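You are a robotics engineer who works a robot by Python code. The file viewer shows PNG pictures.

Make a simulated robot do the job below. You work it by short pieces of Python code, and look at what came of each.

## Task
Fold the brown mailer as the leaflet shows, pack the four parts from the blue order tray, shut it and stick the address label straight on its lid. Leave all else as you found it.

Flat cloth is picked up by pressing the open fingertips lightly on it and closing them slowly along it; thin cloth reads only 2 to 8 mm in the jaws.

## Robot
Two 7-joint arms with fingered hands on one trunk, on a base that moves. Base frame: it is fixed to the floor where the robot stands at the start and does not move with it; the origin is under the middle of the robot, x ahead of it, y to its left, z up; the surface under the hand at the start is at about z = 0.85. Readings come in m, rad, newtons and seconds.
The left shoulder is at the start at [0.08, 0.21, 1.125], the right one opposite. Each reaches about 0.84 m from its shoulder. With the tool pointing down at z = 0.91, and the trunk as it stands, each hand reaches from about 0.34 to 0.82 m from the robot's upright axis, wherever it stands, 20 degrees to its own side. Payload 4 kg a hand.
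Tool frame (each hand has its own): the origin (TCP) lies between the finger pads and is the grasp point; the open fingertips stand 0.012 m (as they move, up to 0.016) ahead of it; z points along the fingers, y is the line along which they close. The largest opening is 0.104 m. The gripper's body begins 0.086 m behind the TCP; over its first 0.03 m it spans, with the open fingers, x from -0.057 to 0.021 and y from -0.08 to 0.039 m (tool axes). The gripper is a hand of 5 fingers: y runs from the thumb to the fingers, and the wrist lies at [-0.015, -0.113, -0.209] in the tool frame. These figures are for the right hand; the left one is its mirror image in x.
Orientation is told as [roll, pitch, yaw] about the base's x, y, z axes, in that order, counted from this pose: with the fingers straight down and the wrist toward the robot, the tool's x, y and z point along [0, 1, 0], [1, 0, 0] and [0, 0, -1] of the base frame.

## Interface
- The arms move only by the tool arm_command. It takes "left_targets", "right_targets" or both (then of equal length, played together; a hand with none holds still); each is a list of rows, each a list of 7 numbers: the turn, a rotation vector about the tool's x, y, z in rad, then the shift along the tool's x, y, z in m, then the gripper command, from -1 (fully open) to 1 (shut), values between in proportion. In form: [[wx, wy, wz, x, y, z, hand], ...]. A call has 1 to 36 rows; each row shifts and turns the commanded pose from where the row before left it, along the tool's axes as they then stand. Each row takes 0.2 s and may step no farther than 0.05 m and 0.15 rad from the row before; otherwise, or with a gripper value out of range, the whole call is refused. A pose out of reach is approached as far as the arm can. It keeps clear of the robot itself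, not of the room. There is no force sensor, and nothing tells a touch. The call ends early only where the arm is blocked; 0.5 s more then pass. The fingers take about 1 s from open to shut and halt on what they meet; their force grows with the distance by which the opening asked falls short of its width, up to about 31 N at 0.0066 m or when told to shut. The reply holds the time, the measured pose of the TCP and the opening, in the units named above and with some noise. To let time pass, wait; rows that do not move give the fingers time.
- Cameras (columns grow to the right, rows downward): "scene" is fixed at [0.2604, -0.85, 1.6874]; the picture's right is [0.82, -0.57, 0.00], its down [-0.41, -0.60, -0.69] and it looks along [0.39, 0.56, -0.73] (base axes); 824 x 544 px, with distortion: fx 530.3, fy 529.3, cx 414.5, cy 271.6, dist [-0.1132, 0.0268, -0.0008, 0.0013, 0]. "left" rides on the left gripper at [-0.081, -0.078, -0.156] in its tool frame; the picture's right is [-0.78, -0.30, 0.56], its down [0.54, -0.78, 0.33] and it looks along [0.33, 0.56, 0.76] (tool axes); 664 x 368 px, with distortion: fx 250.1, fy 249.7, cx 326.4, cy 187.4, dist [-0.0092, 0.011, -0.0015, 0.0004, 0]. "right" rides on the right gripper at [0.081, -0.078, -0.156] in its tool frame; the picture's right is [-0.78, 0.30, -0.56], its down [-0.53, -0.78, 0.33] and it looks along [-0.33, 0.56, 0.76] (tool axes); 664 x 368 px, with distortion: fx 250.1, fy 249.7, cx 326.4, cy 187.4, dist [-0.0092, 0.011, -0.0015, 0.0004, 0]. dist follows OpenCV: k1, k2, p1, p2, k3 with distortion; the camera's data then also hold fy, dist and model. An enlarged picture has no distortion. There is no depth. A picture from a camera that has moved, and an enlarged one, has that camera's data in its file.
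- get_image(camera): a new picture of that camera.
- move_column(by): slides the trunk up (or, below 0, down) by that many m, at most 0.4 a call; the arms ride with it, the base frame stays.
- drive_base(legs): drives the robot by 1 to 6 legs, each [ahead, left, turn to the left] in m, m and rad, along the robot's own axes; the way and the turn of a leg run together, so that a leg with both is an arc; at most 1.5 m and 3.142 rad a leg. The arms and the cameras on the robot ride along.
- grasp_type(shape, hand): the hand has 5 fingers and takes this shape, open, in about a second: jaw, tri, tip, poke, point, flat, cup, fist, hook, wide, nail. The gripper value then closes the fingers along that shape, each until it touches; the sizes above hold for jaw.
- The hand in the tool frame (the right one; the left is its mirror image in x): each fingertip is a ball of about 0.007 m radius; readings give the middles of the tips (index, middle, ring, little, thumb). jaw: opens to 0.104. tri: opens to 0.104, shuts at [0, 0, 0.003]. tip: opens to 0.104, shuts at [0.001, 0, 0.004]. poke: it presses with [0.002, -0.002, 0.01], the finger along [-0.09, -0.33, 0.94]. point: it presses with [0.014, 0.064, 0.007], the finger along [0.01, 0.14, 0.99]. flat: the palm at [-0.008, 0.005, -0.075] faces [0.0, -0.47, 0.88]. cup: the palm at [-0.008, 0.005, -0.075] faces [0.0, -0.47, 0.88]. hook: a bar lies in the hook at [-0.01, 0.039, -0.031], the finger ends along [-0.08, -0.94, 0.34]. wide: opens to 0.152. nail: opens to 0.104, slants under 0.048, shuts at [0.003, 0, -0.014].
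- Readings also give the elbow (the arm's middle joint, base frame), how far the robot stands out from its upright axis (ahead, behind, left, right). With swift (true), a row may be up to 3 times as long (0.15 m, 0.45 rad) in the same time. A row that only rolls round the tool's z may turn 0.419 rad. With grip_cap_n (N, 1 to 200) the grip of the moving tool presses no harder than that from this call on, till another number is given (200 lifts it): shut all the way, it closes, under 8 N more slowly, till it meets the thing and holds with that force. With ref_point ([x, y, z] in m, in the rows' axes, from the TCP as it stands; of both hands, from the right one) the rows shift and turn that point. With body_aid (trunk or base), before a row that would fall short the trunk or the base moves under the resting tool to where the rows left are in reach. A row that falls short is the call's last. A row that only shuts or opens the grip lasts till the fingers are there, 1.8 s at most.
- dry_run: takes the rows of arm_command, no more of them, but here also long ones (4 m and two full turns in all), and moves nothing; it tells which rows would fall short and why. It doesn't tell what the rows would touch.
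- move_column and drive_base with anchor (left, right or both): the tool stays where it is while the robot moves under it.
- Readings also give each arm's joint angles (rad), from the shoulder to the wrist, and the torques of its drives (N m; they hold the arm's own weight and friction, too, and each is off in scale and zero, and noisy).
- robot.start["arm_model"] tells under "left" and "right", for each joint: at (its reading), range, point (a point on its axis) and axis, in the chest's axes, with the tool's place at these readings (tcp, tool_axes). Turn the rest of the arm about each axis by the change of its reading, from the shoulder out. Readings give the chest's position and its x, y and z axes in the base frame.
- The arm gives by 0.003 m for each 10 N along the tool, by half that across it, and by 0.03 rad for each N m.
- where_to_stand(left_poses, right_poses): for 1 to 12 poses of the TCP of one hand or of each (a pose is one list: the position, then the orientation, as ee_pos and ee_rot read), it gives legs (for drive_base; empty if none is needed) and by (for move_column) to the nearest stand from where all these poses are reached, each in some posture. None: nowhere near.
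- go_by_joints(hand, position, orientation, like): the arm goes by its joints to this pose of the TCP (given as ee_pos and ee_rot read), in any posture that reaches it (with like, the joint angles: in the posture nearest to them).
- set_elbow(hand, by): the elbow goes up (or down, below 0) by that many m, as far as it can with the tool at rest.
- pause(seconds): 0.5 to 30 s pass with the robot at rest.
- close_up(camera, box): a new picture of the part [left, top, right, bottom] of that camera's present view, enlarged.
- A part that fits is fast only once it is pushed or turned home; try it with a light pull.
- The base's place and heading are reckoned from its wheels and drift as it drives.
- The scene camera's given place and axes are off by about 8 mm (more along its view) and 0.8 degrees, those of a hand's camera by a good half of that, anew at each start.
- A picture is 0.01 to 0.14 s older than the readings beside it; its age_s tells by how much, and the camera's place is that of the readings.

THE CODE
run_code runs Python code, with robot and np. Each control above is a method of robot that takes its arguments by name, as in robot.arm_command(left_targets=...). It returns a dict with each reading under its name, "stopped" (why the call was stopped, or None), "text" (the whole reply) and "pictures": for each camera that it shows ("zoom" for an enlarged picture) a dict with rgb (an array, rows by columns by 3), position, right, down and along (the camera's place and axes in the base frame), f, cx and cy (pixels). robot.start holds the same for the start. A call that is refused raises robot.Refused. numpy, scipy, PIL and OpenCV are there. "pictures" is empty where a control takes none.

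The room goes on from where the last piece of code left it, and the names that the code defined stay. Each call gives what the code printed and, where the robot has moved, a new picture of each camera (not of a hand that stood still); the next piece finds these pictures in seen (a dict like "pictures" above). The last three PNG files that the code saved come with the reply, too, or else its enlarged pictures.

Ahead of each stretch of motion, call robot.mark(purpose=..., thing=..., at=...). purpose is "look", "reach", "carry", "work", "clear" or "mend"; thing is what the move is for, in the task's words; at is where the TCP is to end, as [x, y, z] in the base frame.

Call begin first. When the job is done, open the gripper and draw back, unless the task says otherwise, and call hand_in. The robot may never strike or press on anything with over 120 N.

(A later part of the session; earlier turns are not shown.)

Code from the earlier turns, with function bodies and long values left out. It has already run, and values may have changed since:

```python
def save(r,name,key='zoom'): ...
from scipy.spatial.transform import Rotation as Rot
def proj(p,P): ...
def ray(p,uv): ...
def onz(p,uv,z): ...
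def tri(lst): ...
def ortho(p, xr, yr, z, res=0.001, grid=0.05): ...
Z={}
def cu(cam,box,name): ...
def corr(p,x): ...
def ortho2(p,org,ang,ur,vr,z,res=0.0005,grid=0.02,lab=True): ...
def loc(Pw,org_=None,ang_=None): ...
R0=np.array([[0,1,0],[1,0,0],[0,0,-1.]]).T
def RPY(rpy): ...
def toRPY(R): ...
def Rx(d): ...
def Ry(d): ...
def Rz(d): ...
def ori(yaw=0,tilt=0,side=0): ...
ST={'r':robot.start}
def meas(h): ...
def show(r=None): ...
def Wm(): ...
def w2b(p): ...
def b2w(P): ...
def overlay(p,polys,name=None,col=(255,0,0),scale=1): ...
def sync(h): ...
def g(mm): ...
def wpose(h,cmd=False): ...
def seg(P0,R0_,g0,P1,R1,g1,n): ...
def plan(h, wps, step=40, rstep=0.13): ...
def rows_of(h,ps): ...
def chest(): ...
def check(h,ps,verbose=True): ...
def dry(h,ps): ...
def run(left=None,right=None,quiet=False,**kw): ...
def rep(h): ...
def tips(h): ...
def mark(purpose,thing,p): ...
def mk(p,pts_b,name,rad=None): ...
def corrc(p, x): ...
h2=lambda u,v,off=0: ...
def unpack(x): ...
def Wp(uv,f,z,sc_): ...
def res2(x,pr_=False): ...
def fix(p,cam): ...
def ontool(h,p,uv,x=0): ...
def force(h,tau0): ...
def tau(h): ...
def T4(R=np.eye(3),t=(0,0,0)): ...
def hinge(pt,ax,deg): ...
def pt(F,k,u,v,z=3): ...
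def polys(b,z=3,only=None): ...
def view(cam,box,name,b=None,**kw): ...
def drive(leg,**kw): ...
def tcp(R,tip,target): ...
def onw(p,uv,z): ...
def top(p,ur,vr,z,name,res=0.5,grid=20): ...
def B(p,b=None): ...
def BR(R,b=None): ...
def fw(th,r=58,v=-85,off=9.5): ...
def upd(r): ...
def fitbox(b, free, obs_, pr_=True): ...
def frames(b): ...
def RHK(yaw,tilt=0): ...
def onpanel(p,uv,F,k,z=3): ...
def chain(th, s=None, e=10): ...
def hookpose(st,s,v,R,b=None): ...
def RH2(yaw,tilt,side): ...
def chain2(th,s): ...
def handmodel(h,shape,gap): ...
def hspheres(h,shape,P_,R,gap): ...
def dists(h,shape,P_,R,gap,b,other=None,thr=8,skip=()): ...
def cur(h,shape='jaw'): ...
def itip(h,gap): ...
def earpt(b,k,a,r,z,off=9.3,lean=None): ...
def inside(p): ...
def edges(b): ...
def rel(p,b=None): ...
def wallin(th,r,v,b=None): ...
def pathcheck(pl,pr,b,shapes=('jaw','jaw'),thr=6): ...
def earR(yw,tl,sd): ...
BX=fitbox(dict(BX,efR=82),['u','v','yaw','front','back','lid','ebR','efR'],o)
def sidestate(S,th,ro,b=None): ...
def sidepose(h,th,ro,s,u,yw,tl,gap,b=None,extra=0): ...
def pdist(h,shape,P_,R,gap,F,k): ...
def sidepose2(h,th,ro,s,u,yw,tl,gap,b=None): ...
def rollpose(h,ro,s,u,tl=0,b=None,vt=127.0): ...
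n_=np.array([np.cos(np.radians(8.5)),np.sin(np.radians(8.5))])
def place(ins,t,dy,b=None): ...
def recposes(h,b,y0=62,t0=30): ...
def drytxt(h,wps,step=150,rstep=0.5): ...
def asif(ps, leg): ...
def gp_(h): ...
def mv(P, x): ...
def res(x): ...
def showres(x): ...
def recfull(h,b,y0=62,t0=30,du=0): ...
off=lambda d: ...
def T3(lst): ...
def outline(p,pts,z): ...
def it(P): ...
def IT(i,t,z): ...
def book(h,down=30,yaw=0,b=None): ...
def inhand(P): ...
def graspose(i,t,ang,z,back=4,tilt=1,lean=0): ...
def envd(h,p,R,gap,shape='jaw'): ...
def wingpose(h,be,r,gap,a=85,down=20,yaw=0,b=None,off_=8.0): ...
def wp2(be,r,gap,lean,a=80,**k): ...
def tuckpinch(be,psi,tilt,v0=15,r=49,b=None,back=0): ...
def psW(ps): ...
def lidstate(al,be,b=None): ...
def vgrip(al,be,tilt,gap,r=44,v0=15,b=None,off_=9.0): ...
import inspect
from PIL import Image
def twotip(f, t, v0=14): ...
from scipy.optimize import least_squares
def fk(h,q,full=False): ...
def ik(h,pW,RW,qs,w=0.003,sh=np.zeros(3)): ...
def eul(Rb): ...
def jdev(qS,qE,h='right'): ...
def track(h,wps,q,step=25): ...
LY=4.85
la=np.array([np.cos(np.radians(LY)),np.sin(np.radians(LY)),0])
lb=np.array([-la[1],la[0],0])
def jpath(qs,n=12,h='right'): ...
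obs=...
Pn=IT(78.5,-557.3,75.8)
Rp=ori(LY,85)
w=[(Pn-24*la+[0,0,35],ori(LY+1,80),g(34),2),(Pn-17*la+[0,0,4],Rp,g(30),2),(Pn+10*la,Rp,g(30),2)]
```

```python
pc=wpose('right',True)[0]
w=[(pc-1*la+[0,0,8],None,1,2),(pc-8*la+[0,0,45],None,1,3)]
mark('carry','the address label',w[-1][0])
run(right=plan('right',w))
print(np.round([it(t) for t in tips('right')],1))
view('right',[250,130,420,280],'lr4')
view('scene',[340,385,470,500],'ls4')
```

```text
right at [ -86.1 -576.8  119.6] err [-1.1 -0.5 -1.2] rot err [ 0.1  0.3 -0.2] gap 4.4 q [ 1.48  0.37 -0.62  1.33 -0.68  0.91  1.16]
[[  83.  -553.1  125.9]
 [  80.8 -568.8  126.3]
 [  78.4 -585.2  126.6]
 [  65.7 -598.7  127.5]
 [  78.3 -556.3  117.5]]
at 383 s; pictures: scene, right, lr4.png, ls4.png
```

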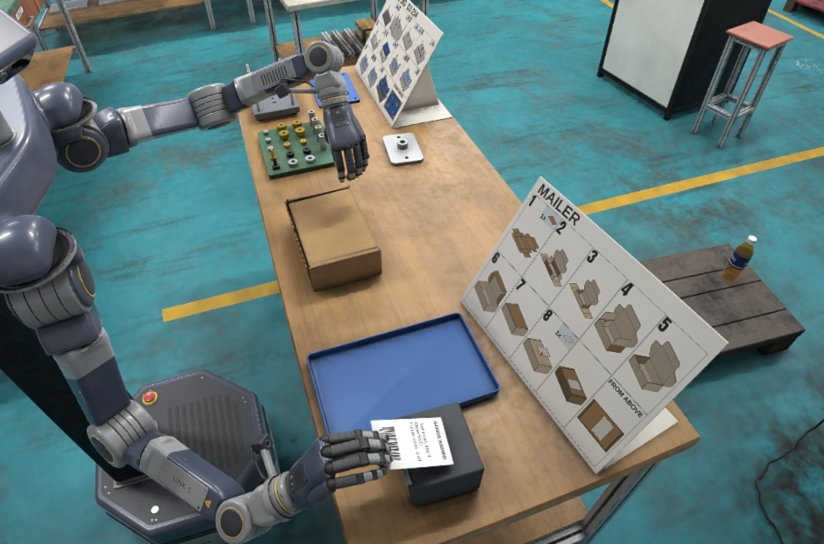

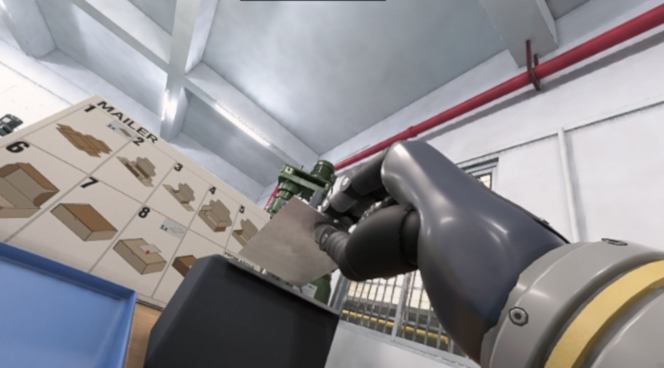

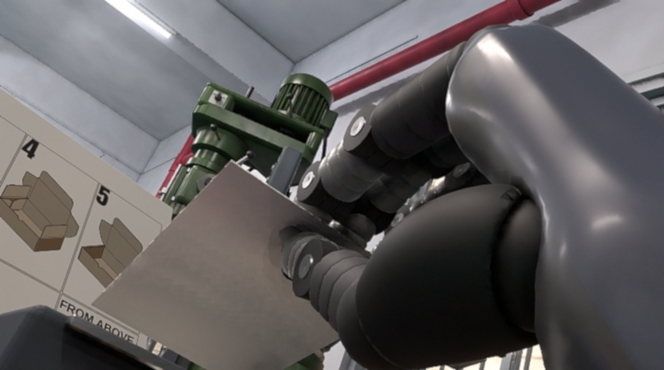

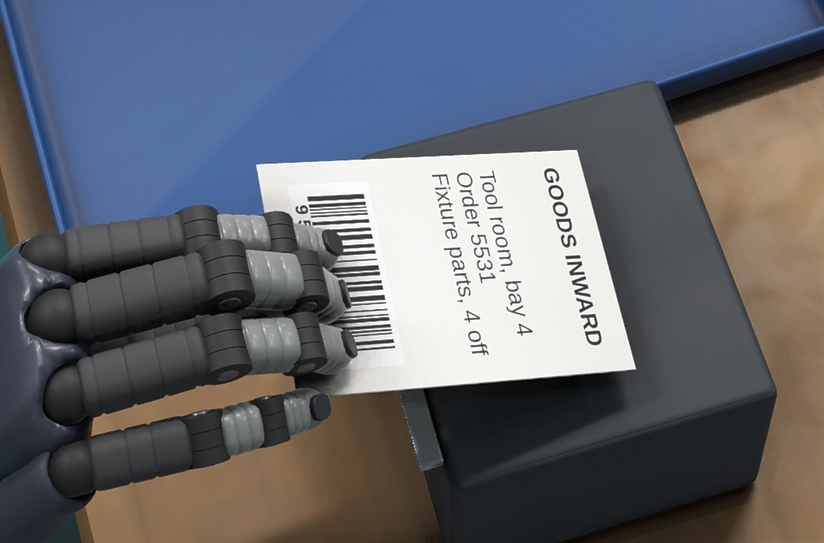

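```python
LC={'nL':(-57.15,38.1,0),'fL':(57.15,38.1,0),'fR':(57.15,-38.1,0),'nR':(-57.15,-38.1,0)}
def labR(x): return Rz(x[3])@Ry(x[4])@Rx(x[5])
def labC(x): return {k:x[:3]+labR(x)@np.array(v) for k,v in LC.items()}
def fitlab(x0,obs,wts=None,prior=None):
    rs=[]
    for o in obs:
        a,d=ray(o[0],o[1]); A=b2w(a); D=b2w(a+d*0.001)-A; rs.append((A,D/np.linalg.norm(D)))
    def f(x):
        C=labC(x); out=[]
        for k,(o,(A,D)) in enumerate(zip(obs,rs)):
            w=1 if wts is None else wts[k]
            if len(o)==3: e=C[o[2]]-A; out+=list(w*(e-D*(e@D)))
            else:
                n=np.cross(C[o[3]]-C[o[2]],D); out+=[w*(C[o[2]]-A)@n/np.linalg.norm(n)]
        if prior is not None: out+=list(prior(x))
        return np.array(out)
    s=least_squares(f,x0); return s.x,np.round(np.sqrt(np.mean(s.fun**2)),2)
def inhand(x,h='right'):
    p,R=wpose(h); return R.T@(x[:3]-p),R.T@labR(x)
def labfrom(ih,p,R): 
    e=Rot.from_matrix(R@ih[1]).as_euler('ZYX',degrees=True); return np.r_[p+R@ih[0],e]
p,R=wpose('right'); x0=np.r_[p+45*la-[0,0,15],LY,20,0]
oS=[(Z['ls4'],(257,165),'nL'),(Z['ls4'],(578,150),'fL'),(Z['ls4'],(636,369),'fR'),(Z['ls4'],(380,392),'nR','fR')]
oR=[(Z['lr4'],(231,160),'nL'),(Z['lr4'],(92,306),'fL'),(Z['lr4'],(300,207),'nL','nR'),(Z['lr4'],(340,338),'nR','fR'),(Z['lr4'],(283,368),'nR','fR')]
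x,e=fitlab(x0,oS+oR); print(np.round(x,1),e,{k:np.round(it(v),1) for k,v in labC(x).items()})
IH=inhand(x); print(np.round(IH[0],1),np.round(IH[1],3))
print('TCP in label',np.round(labR(x).T@(p-x[:3]),1),[np.round(labR(x).T@(t-x[:3]),1) for t in tips('right')])
```

```text
[ -36.2 -575.1  106.     2.7   19.7    6. ] 2.18 {'nL': array([  80.5, -520.4,  129. ]), 'fL': array([ 187.6, -531.3,   90.5]), 'fR': array([ 177.3, -606.4,   83. ]), 'nR': array([  70.2, -595.5,  121.6])}
[-2.3 -8.9 50.9] [[-0.033  0.993 -0.113]
 [-0.249  0.101  0.963]
 [ 0.968  0.06   0.244]]
TCP in label [-51.6   0.2  -4.1] [array([-50.7,   5.9,   2.4]), array([-51.4,  -9.8,   4.2]), array([-52.1, -26.3,   5.9]), array([-63.1, -41.3,   4.6]), array([-51.9,   1.3,  -6.6])]
at 383 s; pictures: none, as the robot has not moved
```

```python
view('right',[260,185,360,270],'c0')
upd(robot.pause(seconds=2.0)); rep('right')
view('right',[260,185,360,270],'c1')
a=Z['c0']['rgb'].astype(int); b=Z['c1']['rgb'].astype(int)
Image.fromarray(np.clip(128+3*(a-b),0,255).astype(np.uint8)).save('cd.png')
```

```text
right at [ -85.8 -576.6  119.3] err [-0.9 -0.3 -1.5] rot err [ 0.1  0.2 -0.2] gap 4.2 q [ 1.48  0.37 -0.62  1.32 -0.68  0.91  1.16]
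at 385 s; pictures: scene, c0.png, c1.png, cd.png
```

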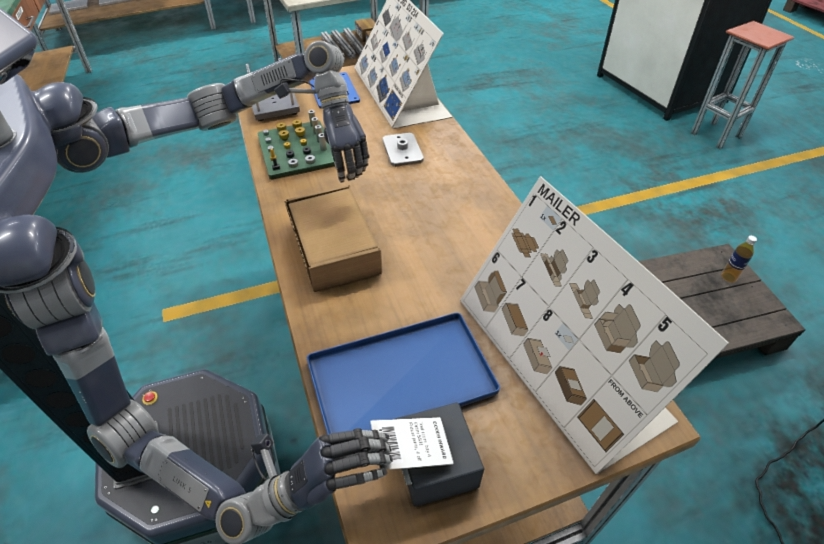

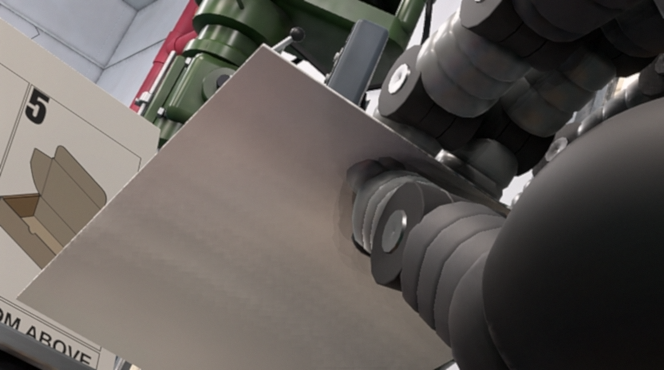

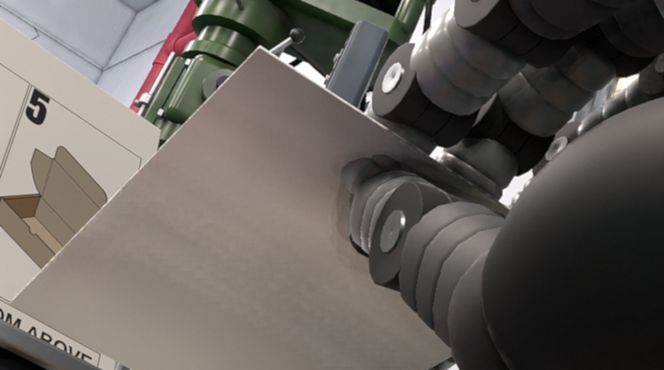

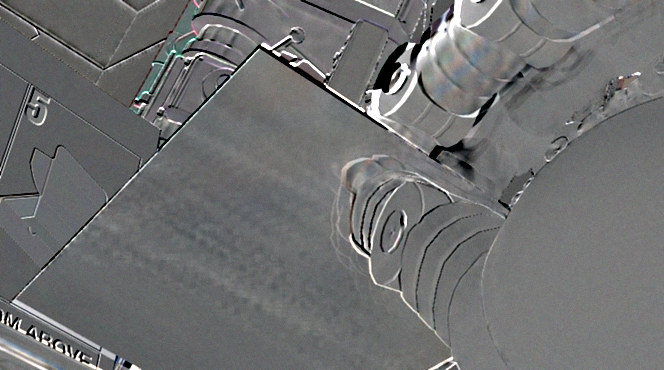

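```python
pc=wpose('right',True)[0]
w=[(pc+[0,0,15]+4*lb,None,1,3)]
mark('carry','the address label',w[-1][0])
run(right=plan('right',w),grip_cap_n=10)
print(np.round([it(t) for t in tips('right')],1))
view('right',[250,160,380,280],'c1')
view('scene',[340,375,470,490],'ls4')
```

```text
right at [ -87.4 -573.1  134.9] err [-2.1 -0.8 -0.9] rot err [ 0.2  0.2 -0.1] gap 3.4 q [ 1.49  0.36 -0.63  1.38 -0.7   0.87  1.2 ]
[[  82.3 -549.   139.7]
 [  82.6 -565.4  142.6]
 [  77.7 -581.2  143.9]
 [  64.1 -595.6  141.5]
 [  78.7 -554.1  130.4]]
at 386 s; pictures: scene, right, c1.png, ls4.png
```

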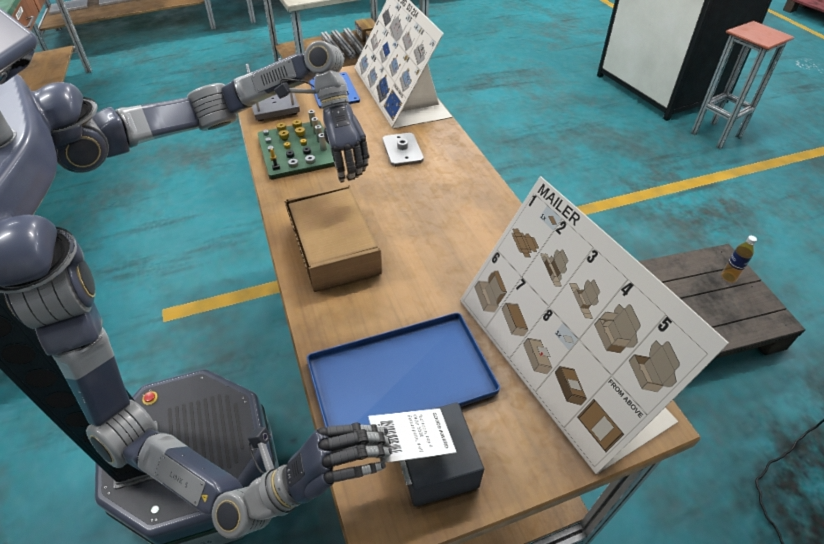

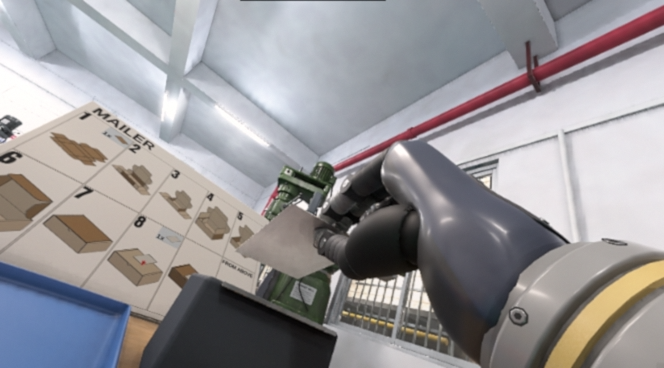

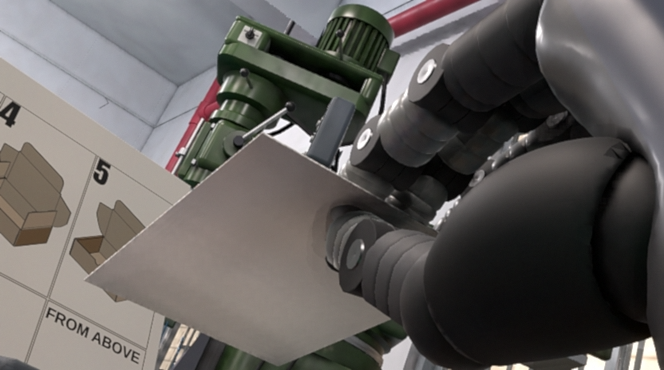

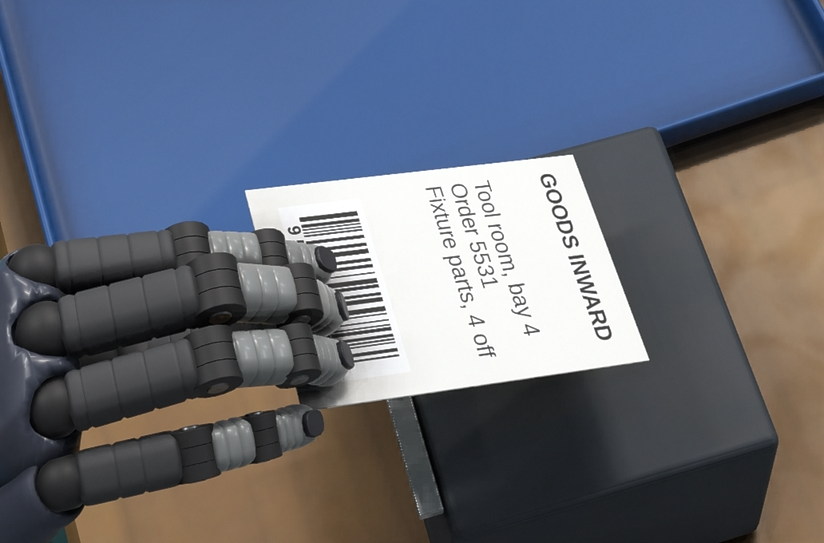

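```python
oS=[(Z['ls4'],(246,190),'nL'),(Z['ls4'],(573,155),'fL'),(Z['ls4'],(649,360),'fR'),(Z['ls4'],(360,402),'nR','fR')]
oR=[(Z['c1'],(265,134),'nL'),(Z['c1'],(84,280),'fL'),(Z['c1'],(280,366),'fR'),(Z['c1'],(340,176),'nL','nR'),(Z['c1'],(388,320),'nR','fR')]
x,e=fitlab(x+[0,0,15,0,0,0],oS+oR); print(np.round(x,1),e,{k:np.round(it(v),1) for k,v in labC(x).items()})
xr,e=fitlab(x,oR); print('right only',np.round(xr,1),e)
IH=inhand(x); p,R=wpose('right'); print(np.round(IH[0],1),np.round(IH[1],3))
print('TCP in label',np.round(labR(x).T@(p-x[:3]),1),[np.round(labR(x).T@(t-x[:3]),1) for t in tips('right')])
def labpose(th,dz=0,uf=57.5,v=-19.5,ih=None,zl=73.5,dyaw=0):
    ih=ih or IH; RLb=BR(Rz(dyaw)@Ry(th)); c=B((uf,v,zl+dz))-RLb@np.array([57.15,0,0]); R=RLb@ih[1].T; return c-R@ih[0],R
bs=lidstate(-1,90)
for th in (14,17,20,23,26):
    p,R=labpose(th); print(th,np.round(rel(p),1),np.round(np.degrees(Rot.from_matrix(Rz(-BX['yaw'])@R@R0.T).as_euler('xyz'))),dists('right','jaw',p,R,0,bs,thr=30))
```

```text
[ -35.7 -570.1  124.4    3.9   15.1   -2.5] 1.73 {'nL': array([  77.8, -516.1,  137.6]), 'fL': array([ 187.8, -525. ,  107.9]), 'fR': array([ 182.5, -600.9,  111.1]), 'nR': array([  72.5, -592.1,  140.9])}
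right only [ -41.  -571.8  122.4    4.5   14.6   -3.6] 0.1
[-1.3 -5.8 52.5] [[-0.016  0.999  0.043]
 [-0.173 -0.045  0.984]
 [ 0.985  0.008  0.173]]
TCP in label [-52.7   0.6  -3.3] [array([-50.8,   5.5,   2.4]), array([-50. , -10.9,   4.9]), array([-53.7, -27.1,   4.5]), array([-65.1, -42.2,  -1.6]), array([-51.4,   0.6,  -7.6])]
14 [-49.9 -18.9  96.9] [ 33. -85. -33.] {'front': ('thumb', -9), 'lid': ('thumb', -5), 'tuck': ('thumb', -4)}
17 [-48.5 -18.9 102.5] [ 20. -83. -20.] {'front': ('thumb', -3), 'lid': ('thumb', 1), 'tuck': ('thumb', 1)}
20 [-46.8 -18.9 108. ] [ 15. -80. -14.] {'front': ('thumb', 3), 'lid': ('thumb', 7), 'tuck': ('thumb', 7)}
23 [-44.9 -18.9 113.4] [ 11. -77. -11.] {'front': ('thumb', 10), 'lid': ('thumb', 13), 'tuck': ('thumb', 13)}
26 [-42.7 -18.9 118.7] [  9. -74.  -9.] {'front': ('thumb', 17), 'lid': ('thumb', 20), 'tuck': ('thumb', 20)}
at 386 s; pictures: none, as the robot has not moved
```

```python
p,R=labpose(22,25)
pc,Rc=wpose('right',True)
w=[(pc+0.08*(p-pc)+[0,0,6],None,1,2),(p-0.08*(p-pc)+[0,0,10],R,1,10),(p,R,1,2)]
t=drytxt('right',w); print(t)
for P_,R_,g_ in plan('right',w)[::2]:
    pw=b2w(P_); print(np.round(it(pw)),dists('right','jaw',pw,Wm().T@R_,0,bs,other=cur('left'),thr=30),round(min(c[2] for c in labC(labfrom(IH,pw,Wm().T@R_)).values())))
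assert 'every' in t
mark('carry','the address label',p)
run(right=plan('right',w))
view('scene',[265,170,395,290],'ls5')
view('left',[290,30,550,290],'ll5')
view('right',[210,160,400,330],'lr5')
```

```text
right dry: every row is in reach
[  81. -533.  139.] {'bench': ('thumb', 8)} 112
[  83. -468.  142.] {} 114
[  85. -380.  143.] {} 113
[  87. -292.  144.] {} 112
[  89. -205.  145.] {} 110
[  91. -117.  146.] {} 109
[ 92. -52. 142.] {} 103
right at [-149.9  -55.9  137.4] err [ 0.4 -1.5  0.8] rot err [-0.1 -0.2  0.1] gap 3.1 q [ 1.34 -1.14 -1.05  1.8  -1.27  0.82  0.34]
at 390 s; pictures: scene, right, ls5.png, ll5.png, lr5.png
```

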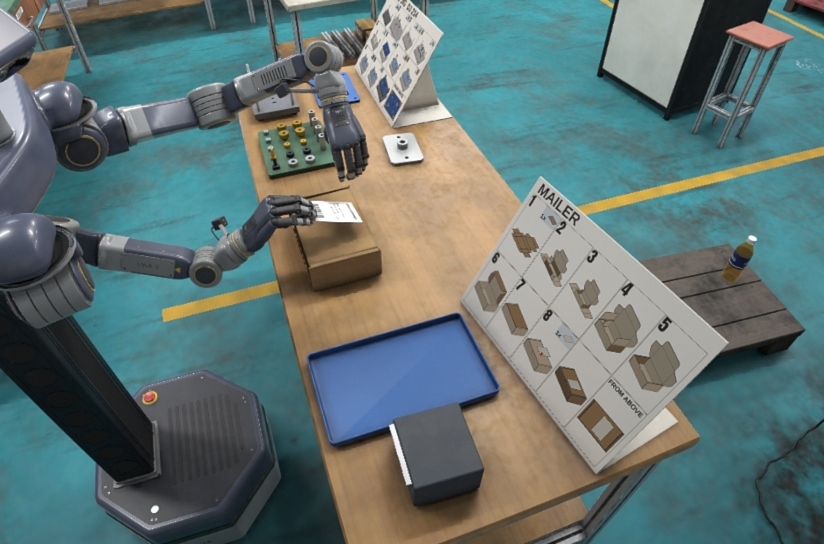

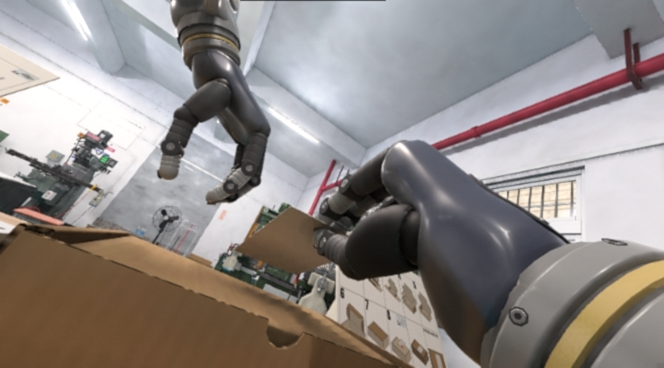

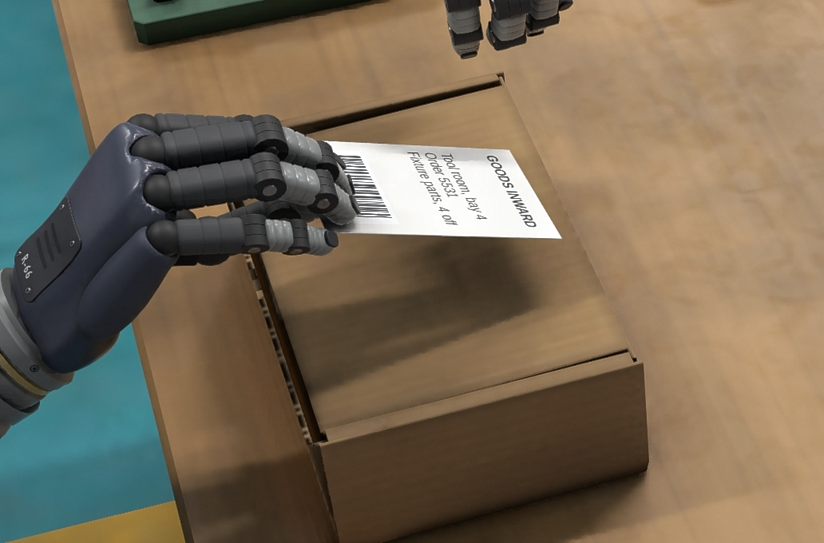

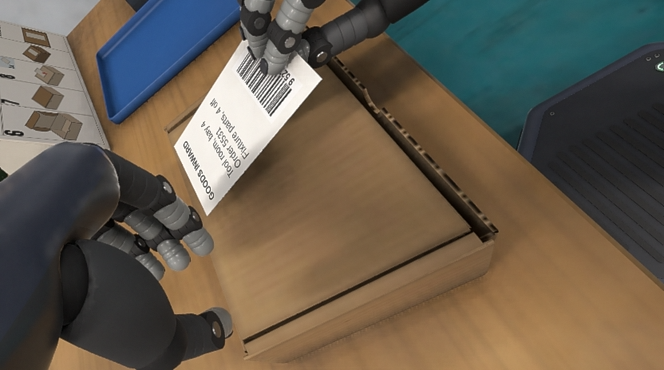

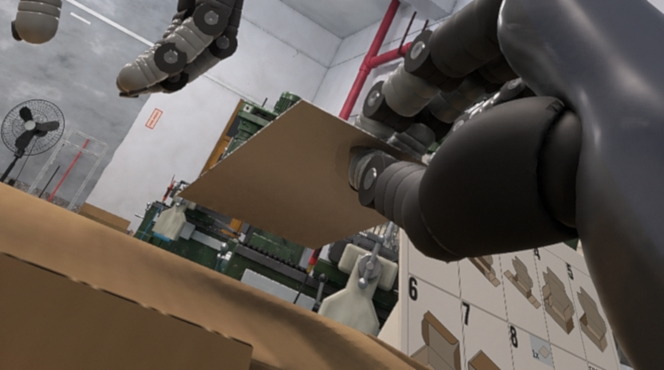

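```python
view('left',[300,50,440,210],'ll6')
view('left',[350,165,550,295],'ll7')
view('scene',[290,180,390,295],'ls6')
```

```text
at 390 s; pictures: ll6.png, ll7.png, ls6.png
```

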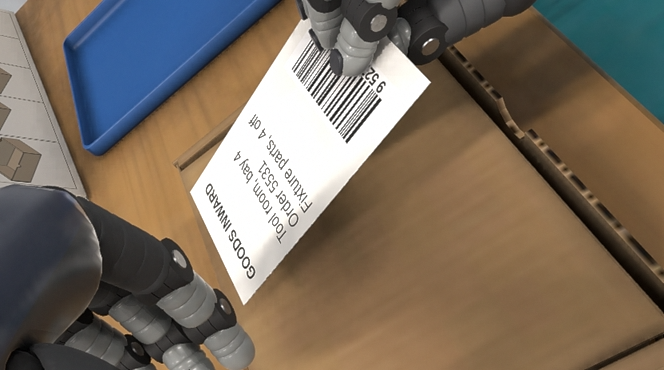

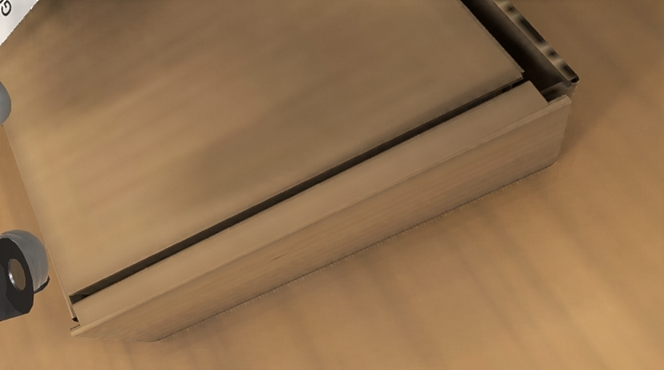

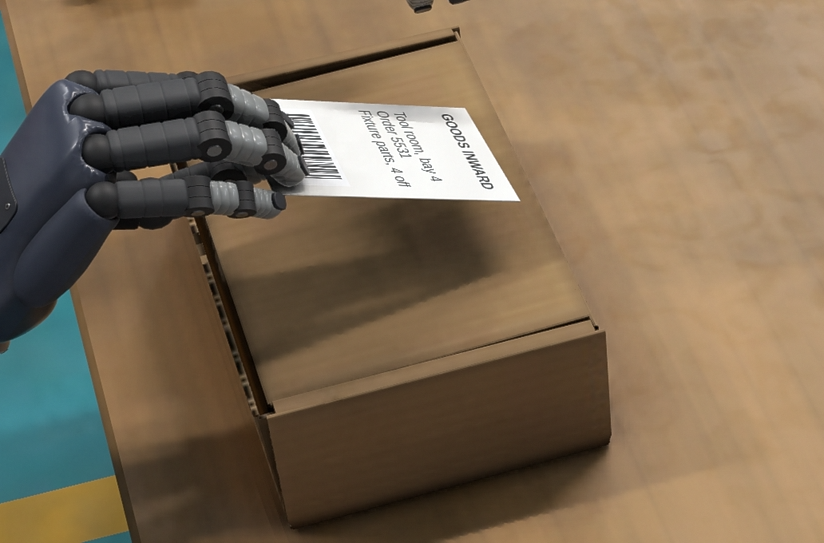

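```python
b=lidstate(-1,90)
bS=fitbox(b,['u','v','yaw','z'],[(Z['ls6'],(267,416),'sR',(-75.3,-187.8,0)),(Z['ls6'],(605,331),'sR',(75.3,-187.8,0)),(Z['ls6'],(290,528),'sR',(-75,-116.5,0)),(Z['ls6'],(611,442),'sR',(75,-116.5,0)),(Z['ls6'],(458,27),'sL',(75.3,187.8,0)),(Z['bs1'],(192,112),'sL',(-75.3,187.8,0))])
bL=fitbox(b,['u','v','yaw','z'],[(Z['ll7'],(571,98),'sL',(-75.3,187.8,0)),(Z['ll7'],(71,331),'sL',(75.3,187.8,0)),(Z['ll6'],(174,164),'sR',(75.3,-187.8,0)),(Z['ll7'],(558,162),'sL',(-75,116.5,0)),(Z['ll7'],(155,342),'sL',(75,116.5,0))])
for nm,a,c in [('sLback',(Z['ls6'],(458,27)),(Z['ll7'],(71,331))),('sRback',(Z['ls6'],(605,331)),(Z['ll6'],(174,164))),('sLfront',(Z['bs1'],(192,112)),(Z['ll7'],(571,98))),('lidBL',(Z['ls6'],(456,40)),(Z['ll7'],(70,296))),('lidFL',(Z['bs1'],(204,131)),(Z['ll7'],(524,73))),('fL',(Z['ls6'],(465,108)),(Z['ll6'],(244,305))),('fR',(Z['ls6'],(520,201)),(Z['ll6'],(190,191)))]:
    P,e=T3([a,c]); print(nm,np.round(rel(P),1),round(e,1))
oS=[(Z['ls6'],(465,108),'fL'),(Z['ls6'],(520,201),'fR'),(Z['ls6'],(280,99),'nL','fL'),(Z['ls6'],(290,195),'nR','fR')]
oL=[(Z['ll6'],(244,305),'fL'),(Z['ll6'],(190,191),'fR'),(Z['ll6'],(430,83),'nL'),(Z['ll6'],(300,21),'nR','fR'),(Z['ll6'],(392,42),'nL','nR')]
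oR=[(Z['lr5'],(301,99),'nL'),(Z['lr5'],(179,195),'fL'),(Z['lr5'],(312,249),'fR'),(Z['lr5'],(370,134),'nL','nR'),(Z['lr5'],(388,221),'nR','fR')]
p,R=wpose('right'); x0=labfrom(IH,p,R)
def show(nm,x,e=0): print(nm,np.round(rel(x[:3]),1),np.round([x[3]-BX['yaw'],x[4],x[5]],1),e,{k:np.round(rel(v),1).tolist() for k,v in labC(x).items()})
show('pred',x0)
for nm,o in [('S',oS),('L',oL),('R',oR),('SL',oS+oL),('all',oS+oL+oR)]:
    xx,e=fitlab(x0,o); show(nm,xx,e)
```

```text
{'u': -108.7, 'v': -23.6, 'yaw': 9.4, 'z': -2.1} res [2.4 1.6 1.5 1.5 2.4 1.9]
{'u': -112.4, 'v': -32.1, 'yaw': 9.4, 'z': 1.2} res [0.8 2.9 4.9 3.8 1.4]
sLback [ 73.8 113.3  74.9] 1.7
sRback [  72.4 -117.9   73.8] 2.6
sLfront [-76.7 115.2  76.1] 1.7
lidBL [ 69.8 103.3  75.1] 1.8
lidFL [-73.7 103.6  71.8] 1.6
fL [52.  21.  99.8] 2.1
fR [ 55.4 -54.9 103.6] 2.2
pred [  4.7 -21.  120.9] [ 0.  21.8 -0.1] 0 {'nL': [-48.4, 17.1, 142.0], 'fL': [57.7, 17.1, 99.6], 'fR': [57.8, -59.1, 99.8], 'nR': [-48.3, -59.1, 142.2]}
S [19.6 50.2 62.6] [ 4.3 22.2  1. ] 0.0 {'nL': [-35.8, 84.2, 84.8], 'fL': [69.8, 92.1, 41.6], 'fR': [75.0, 16.1, 40.4], 'nR': [-30.6, 8.2, 83.6]}
L [ -1.1 -19.8 119.6] [ 1.3 20.7 -3.2] 0.08 {'nL': [-56.1, 17.1, 137.8], 'fL': [50.7, 19.4, 97.4], 'fR': [54.0, -56.6, 101.4], 'nR': [-52.9, -59.0, 141.8]}
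R [  6.8 -23.  120.8] [ 1.4 20.7 -2.2] 0.31 {'nL': [-48.1, 13.8, 139.5], 'fL': [58.8, 16.3, 99.2], 'fR': [61.6, -59.7, 102.0], 'nR': [-45.3, -62.3, 142.3]}
SL [ -0.2 -17.7 121.9] [ 1.1 20.4 -3. ] 1.04 {'nL': [-55.2, 19.3, 140.0], 'fL': [51.9, 21.4, 100.0], 'fR': [54.8, -54.7, 103.8], 'nR': [-52.3, -56.8, 143.7]}
all [-1.000e-01 -1.920e+01  1.208e+02] [ 1.2 20.1 -3. ] 1.29 {'nL': [-55.3, 17.6, 138.5], 'fL': [52.0, 19.9, 99.3], 'fR': [55.1, -56.1, 103.0], 'nR': [-52.3, -58.4, 142.3]}
at 390 s; pictures: none, as the robot has not moved
```

```python
xx,e=fitlab(x0,oS+oL); IH=inhand(xx)
pm,Rm_=wpose('right'); pcm,Rcm=wpose('right',True)
pT,RT=labpose(20.7,0,uf=55,v=-21.3,zl=74.7,dyaw=-0.45)
print(np.round(rel(pT),1),np.round(rel(pm),1),np.round(pm-pcm,1),dists('right','jaw',pT,RT,0,lidstate(-1,90),thr=30))
print(drytxt('right',[(pT,RT,1),(pT+off((-30,0,10)),RT,g(15)),(pT+off((-60,0,30)),RT,g(15))]))
tl=np.array(ST['r']['left_fingertips'])*1000; print(np.round(tl,1))
tl=np.array([[-6,21.5,3.7],[11,21.5,4],[27.3,22.3,0],[42.3,23,-14],[0,-22.5,2.7]]); rad=np.array([7.3,7.3,7.3,7.3,7.6])
nrm=np.array([np.sin(np.radians(20.7)),0,np.cos(np.radians(20.7))])
for psi in (-14,-10,-7,0,7,10,14):
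    Rb=Rz(psi)@Ry(-8)@ori(-90); T=tl@Rb.T; T=T-T[0]+[-11,0,0]; T[:,2]+=(7.3+11*nrm[0])/nrm[2]
    print(psi,np.round(T[[0,4,1,2]],1).tolist(),np.round(T@nrm-rad,1)[[0,4]],np.round(T[:,2]-rad,1))
```

```text
[-43.8 -22.3 110.5] [-45.5 -20.4 137.4] [ 0.4 -1.5  0.8] {'front': ('thumb', 6), 'lid': ('thumb', 10), 'tuck': ('thumb', 10)}
right dry: right hand would fall short: row 2, 3 (row 2: the arm would meet the robot's body; short by 0.029 m and 0.0 rad; another posture of the arm reaches the last pose; with body_aid the robot looks for a place from which the rows are in reach)
[[ -5.3  21.8   4.3]
 [ 10.9  22.4   4.2]
 [ 28.   23.6   0.5]
 [ 41.8  24.2 -12.4]
 [ -0.5 -22.2   2.7]]
-14 [[-11.0, 0.0, 12.0], [5.3, 41.3, 13.8], [5.4, -4.1, 14.0], [20.3, -8.6, 20.3]] [0.  7.2] [ 4.7  6.7 13.  28.9  6.2]
-10 [[-11.0, 0.0, 12.0], [2.4, 42.3, 13.8], [5.6, -2.9, 14.0], [20.8, -6.4, 20.3]] [0.  6.1] [ 4.7  6.7 13.  28.9  6.2]
-7 [[-11.0, 0.0, 12.0], [0.1, 43.0, 13.8], [5.8, -2.1, 14.0], [21.1, -4.8, 20.3]] [0.  5.3] [ 4.7  6.7 13.  28.9  6.2]
0 [[-11.0, 0.0, 12.0], [-5.2, 44.0, 13.8], [5.9, 0.0, 14.0], [21.5, -0.8, 20.3]] [0.  3.5] [ 4.7  6.7 13.  28.9  6.2]
7 [[-11.0, 0.0, 12.0], [-10.6, 44.4, 13.8], [5.8, 2.1, 14.0], [21.3, 3.2, 20.3]] [0.  1.5] [ 4.7  6.7 13.  28.9  6.2]
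10 [[-11.0, 0.0, 12.0], [-12.9, 44.3, 13.8], [5.6, 2.9, 14.0], [21.1, 4.8, 20.3]] [0.  0.7] [ 4.7  6.7 13.  28.9  6.2]
14 [[-11.0, 0.0, 12.0], [-16.0, 44.1, 13.8], [5.4, 4.1, 14.0], [20.7, 7.1, 20.3]] [ 0.  -0.4] [ 4.7  6.7 13.  28.9  6.2]
at 390 s; pictures: scene
```

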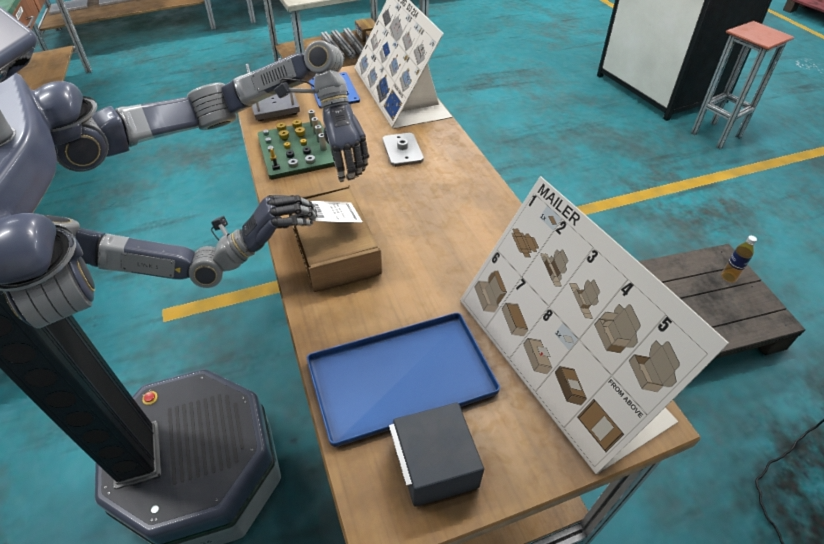

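```python
print(ST['r']['right_elbow'],np.round(b2w(np.array(ST['r']['right_elbow']))))
for d in [(-10,0,5),(-20,0,0),(-20,0,-5),(-20,0,20),(-20,-10,5),(-20,-20,5),(-25,-40,5),(-30,-80,10)]:
    print(d,drytxt('right',[(pT,RT,1),(pT+off(d),RT,g(15))],step=10)[:170])
for dy in (-10,10,20):
    print('yaw',dy,drytxt('right',[(pT,RT,1),(pT+off((-25,0,8)),Rz(dy)@RT,g(15))],step=10)[:170])
for dp in (10,20):
    print('pitch',dp,drytxt('right',[(pT,RT,1),(pT+off((-25,0,8)),BR(Ry(dp))@Rz(-BX['yaw'])@RT,g(15))],step=10)[:170])
```

```text
[0.0899, 0.1418, 1.0064] [-660.  -69.  158.]
(-10, 0, 5) right dry: right hand would fall short: row 5 (row 5: the arm would meet the robot's body; short by 0.006 m and 0.0 rad; another posture of the arm reaches the last pose;
(-20, 0, 0) right dry: right hand would fall short: row 5 (row 5: the arm would meet the robot's body; short by 0.009 m and 0.0 rad; another posture of the arm reaches the last pose;
(-20, 0, -5) right dry: right hand would fall short: row 5, 6 (row 5: the arm would meet the robot's body; short by 0.003 m and 0.0 rad; another posture of the arm reaches the last po
(-20, 0, 20) right dry: right hand would fall short: row 5, 6 (row 5: the arm would meet the robot's body; short by 0.008 m and 0.0 rad; another posture of the arm reaches the last po
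(-20, -10, 5) right dry: right hand would fall short: row 5, 6 (row 5: the arm would meet the robot's body; short by 0.005 m and 0.0 rad; another posture of the arm reaches the last po
(-20, -20, 5) right dry: right hand would fall short: row 6 (row 6: the arm would meet the robot's body; short by 0.01 m and 0.0 rad; another posture of the arm reaches the last pose; 
(-25, -40, 5) right dry: right hand would fall short: row 8 (row 8: the arm would meet the robot's body; short by 0.009 m and 0.0 rad; another posture of the arm reaches the last pose;
(-30, -80, 10) right dry: every row is in reach
yaw -10 right dry: right hand would fall short: row 4, 5, 6 (row 4: the arm would meet the robot's body; short by 0.003 m and 0.017 rad; another posture of the arm reaches the la
yaw 10 right dry: right hand would fall short: row 5, 6 (row 5: the arm would meet the robot's body; short by 0.009 m and 0.052 rad; another posture of the arm reaches the last 
yaw 20 right dry: every row is in reach
pitch 10 right dry: right hand would fall short: row 4, 5, 6 (row 4: the arm would meet the robot's body; short by 0.008 m and 0.052 rad; another posture of the arm reaches the la
pitch 20 right dry: right hand would fall short: row 4, 5, 6 (row 4: the arm would meet the robot's body; short by 0.008 m and 0.105 rad; another posture of the arm reaches the la
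at 390 s; pictures: scene
```

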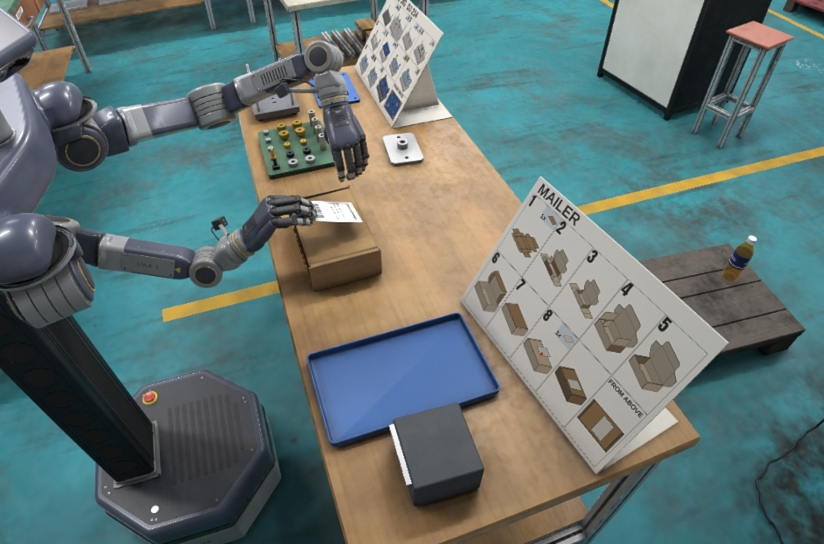

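```python
mark('carry','the address label',wpose('right',True)[0])
r=upd(robot.set_elbow(hand='right',by=-0.13)); print(r['stopped'],r['text'][:200]); rep('right')
print(np.round(b2w(np.array(ST['r']['right_elbow']))))
for d in [(-20,0,0),(-30,0,10),(-50,-30,30)]:
    print(d,drytxt('right',[(pT,RT,1),(pT+off(d),RT,g(15))],step=10)[:170])
```

```text
None time: 390.6
left_ee_pos: [0.6797, 0.0286, 0.9893]
left_ee_rot: [0.003, -0.003, -1.803]
left_finger_gap: 0.0277
left_shape: jaw
left_fingertips: [[-0.0053, 0.0218, 0.0043], [0.0109, 0.0224, 0.0042], [0
right at [-150.1  -55.7  137.4] err [ 0.2 -1.3  0.8] rot err [-0.1 -0.2  0.1] gap 3.1 q [ 1.34 -1.14 -1.05  1.8  -1.27  0.82  0.34]
[-658.  -67.  162.]
(-20, 0, 0) right dry: right hand would fall short: row 5 (row 5: the arm would meet the robot's body; short by 0.009 m and 0.0 rad; another posture of the arm reaches the last pose;
(-30, 0, 10) right dry: right hand would fall short: row 5, 6, 7 (row 5: the arm would meet the robot's body; short by 0.007 m and 0.0 rad; another posture of the arm reaches the last
(-50, -30, 30) right dry: right hand would fall short: row 5, 6, 7, 8, 9, 10 (row 5: the arm would meet the robot's body; short by 0.008 m and 0.0 rad; another posture of the arm reache
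at 391 s; pictures: scene
```

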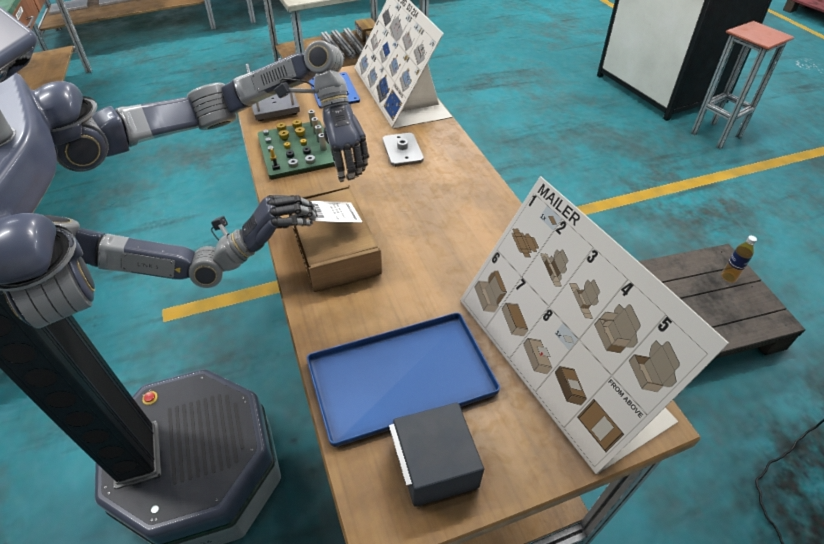

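```python
pO=pT+RT@np.array([0,7.,0])
def relpath(y1=20,d1=(-26,-4,0)):
    return [(pO,RT,g(14),2),(pO+off(d1),Rz(y1)@RT,g(16),5)]
for y1,d1 in [(20,(-26,0,0)),(20,(-26,-6,0)),(24,(-26,-6,0)),(16,(-24,-8,0))]:
    w=[(pT,RT,1)]+relpath(y1,d1)
    print(y1,d1,drytxt('right',w,step=6)[:150])
    print('   ',drytxt('right',w+[(pO+off((-60,-110,35)),Rz(y1)@RT,g(40))],step=12)[:150])
for P_,R_,g_ in plan('right',[(pT,RT,1,1)]+relpath()):
    pw=b2w(P_); print(np.round(rel(pw)),dists('right','jaw',pw,Wm().T@R_,(1-g_)*52,lidstate(-1,90),thr=30))
RLp=BR(Rz(10)@Ry(-8)@ori(-90))
ix=B((42,-23.3-22,75.5+12.0)); pLp=ix-RLp@tl[0]
print(np.round(rel(pLp),1),drytxt('left',[(pLp+[0,0,18],RLp,None),(pLp-[0,0,8],RLp,None)]))
print(dists('left','jaw',pLp,RLp,28,lidstate(-1,90),other=('right','jaw',pO,RT,14),thr=80))
```

```text
20 (-26, 0, 0) right dry: every row is in reach
    right dry: every row is in reach
20 (-26, -6, 0) right dry: every row is in reach
    right dry: every row is in reach
24 (-26, -6, 0) right dry: every row is in reach
    right dry: every row is in reach
16 (-24, -8, 0) right dry: right hand would fall short: row 9 (row 9: the arm would meet the robot's body; short by 0.003 m and 0.035 rad; another posture of the arm 
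    right dry: right hand would fall short: row 7 (row 7: the arm would meet the robot's body; short by 0.003 m and 0.035 rad; another posture of the arm 
[-44. -22. 111.] {'front': ('thumb', 6), 'lid': ('thumb', 10), 'tuck': ('thumb', 10)}
[-43. -23. 114.] {'front': ('thumb', 7), 'lid': ('thumb', 11), 'tuck': ('thumb', 11)}
[-42. -23. 117.] {'front': ('thumb', 9), 'lid': ('thumb', 12), 'tuck': ('thumb', 12)}
[-48. -24. 117.] {'front': ('thumb', 10), 'lid': ('thumb', 13), 'tuck': ('thumb', 13)}
[-53. -25. 117.] {'front': ('thumb', 11), 'lid': ('thumb', 14), 'tuck': ('thumb', 14)}
[-58. -25. 117.] {'front': ('thumb', 12), 'lid': ('thumb', 15), 'tuck': ('thumb', 15)}
[-63. -26. 117.] {'front': ('thumb', 12), 'lid': ('thumb', 17), 'tuck': ('thumb', 17)}
[-68. -27. 117.] {'front': ('thumb', 14), 'lid': ('thumb', 19), 'tuck': ('thumb', 19)}
[ 43.6 -23.2  92. ] left dry: every row is in reach
{'base': ('index_tip', 77), 'back': ('middle_tip', 13), 'lid': ('index_tip', 6), 'efR': ('index', 80), 'ebR': ('index', 59), 'wR': ('index', 49), 'sR': ('index', 59), 'rR': ('index', 54), 'iR': ('index', 54), 'other': ('thumb', 'index_tip', 54)}
at 391 s; pictures: scene
```

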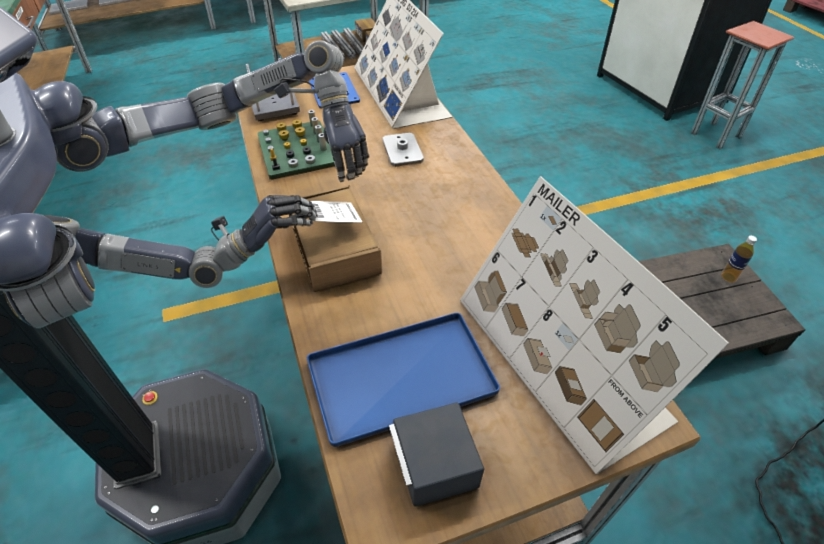

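```python
mark('carry','the address label',pT)
pr=plan('right',[(pT+[0,0,8],RT,1,3),(pT+[0,0.5,0],RT,1,3)])
pl=plan('left',[(B((47,20,135)),RLp,None,3),(pLp+[0,0,14],RLp,None,3)])
run(left=pl,right=pr)
view('scene',[290,180,390,295],'ls6')
view('left',[290,130,470,300],'ll6')
view('right',[210,160,400,330],'lr5')
```

```text
left at [-61.4 -43.8 106.7] err [ 0.3 -0.4  0.7] rot err [-0.2  0.   0.2] gap 27.9 q [ 0.25  1.35 -1.02  1.12  1.39 -1.34 -0.67]
right at [-147.8  -58.   111. ] err [ 0.1 -1.1  0.5] rot err [ 0.1  0.2 -0.1] gap 3.2 q [ 1.33 -1.08 -1.04  1.71 -1.08  0.82  0.22]
at 393 s; pictures: scene, right, left, ls6.png, ll6.png, lr5.png
```

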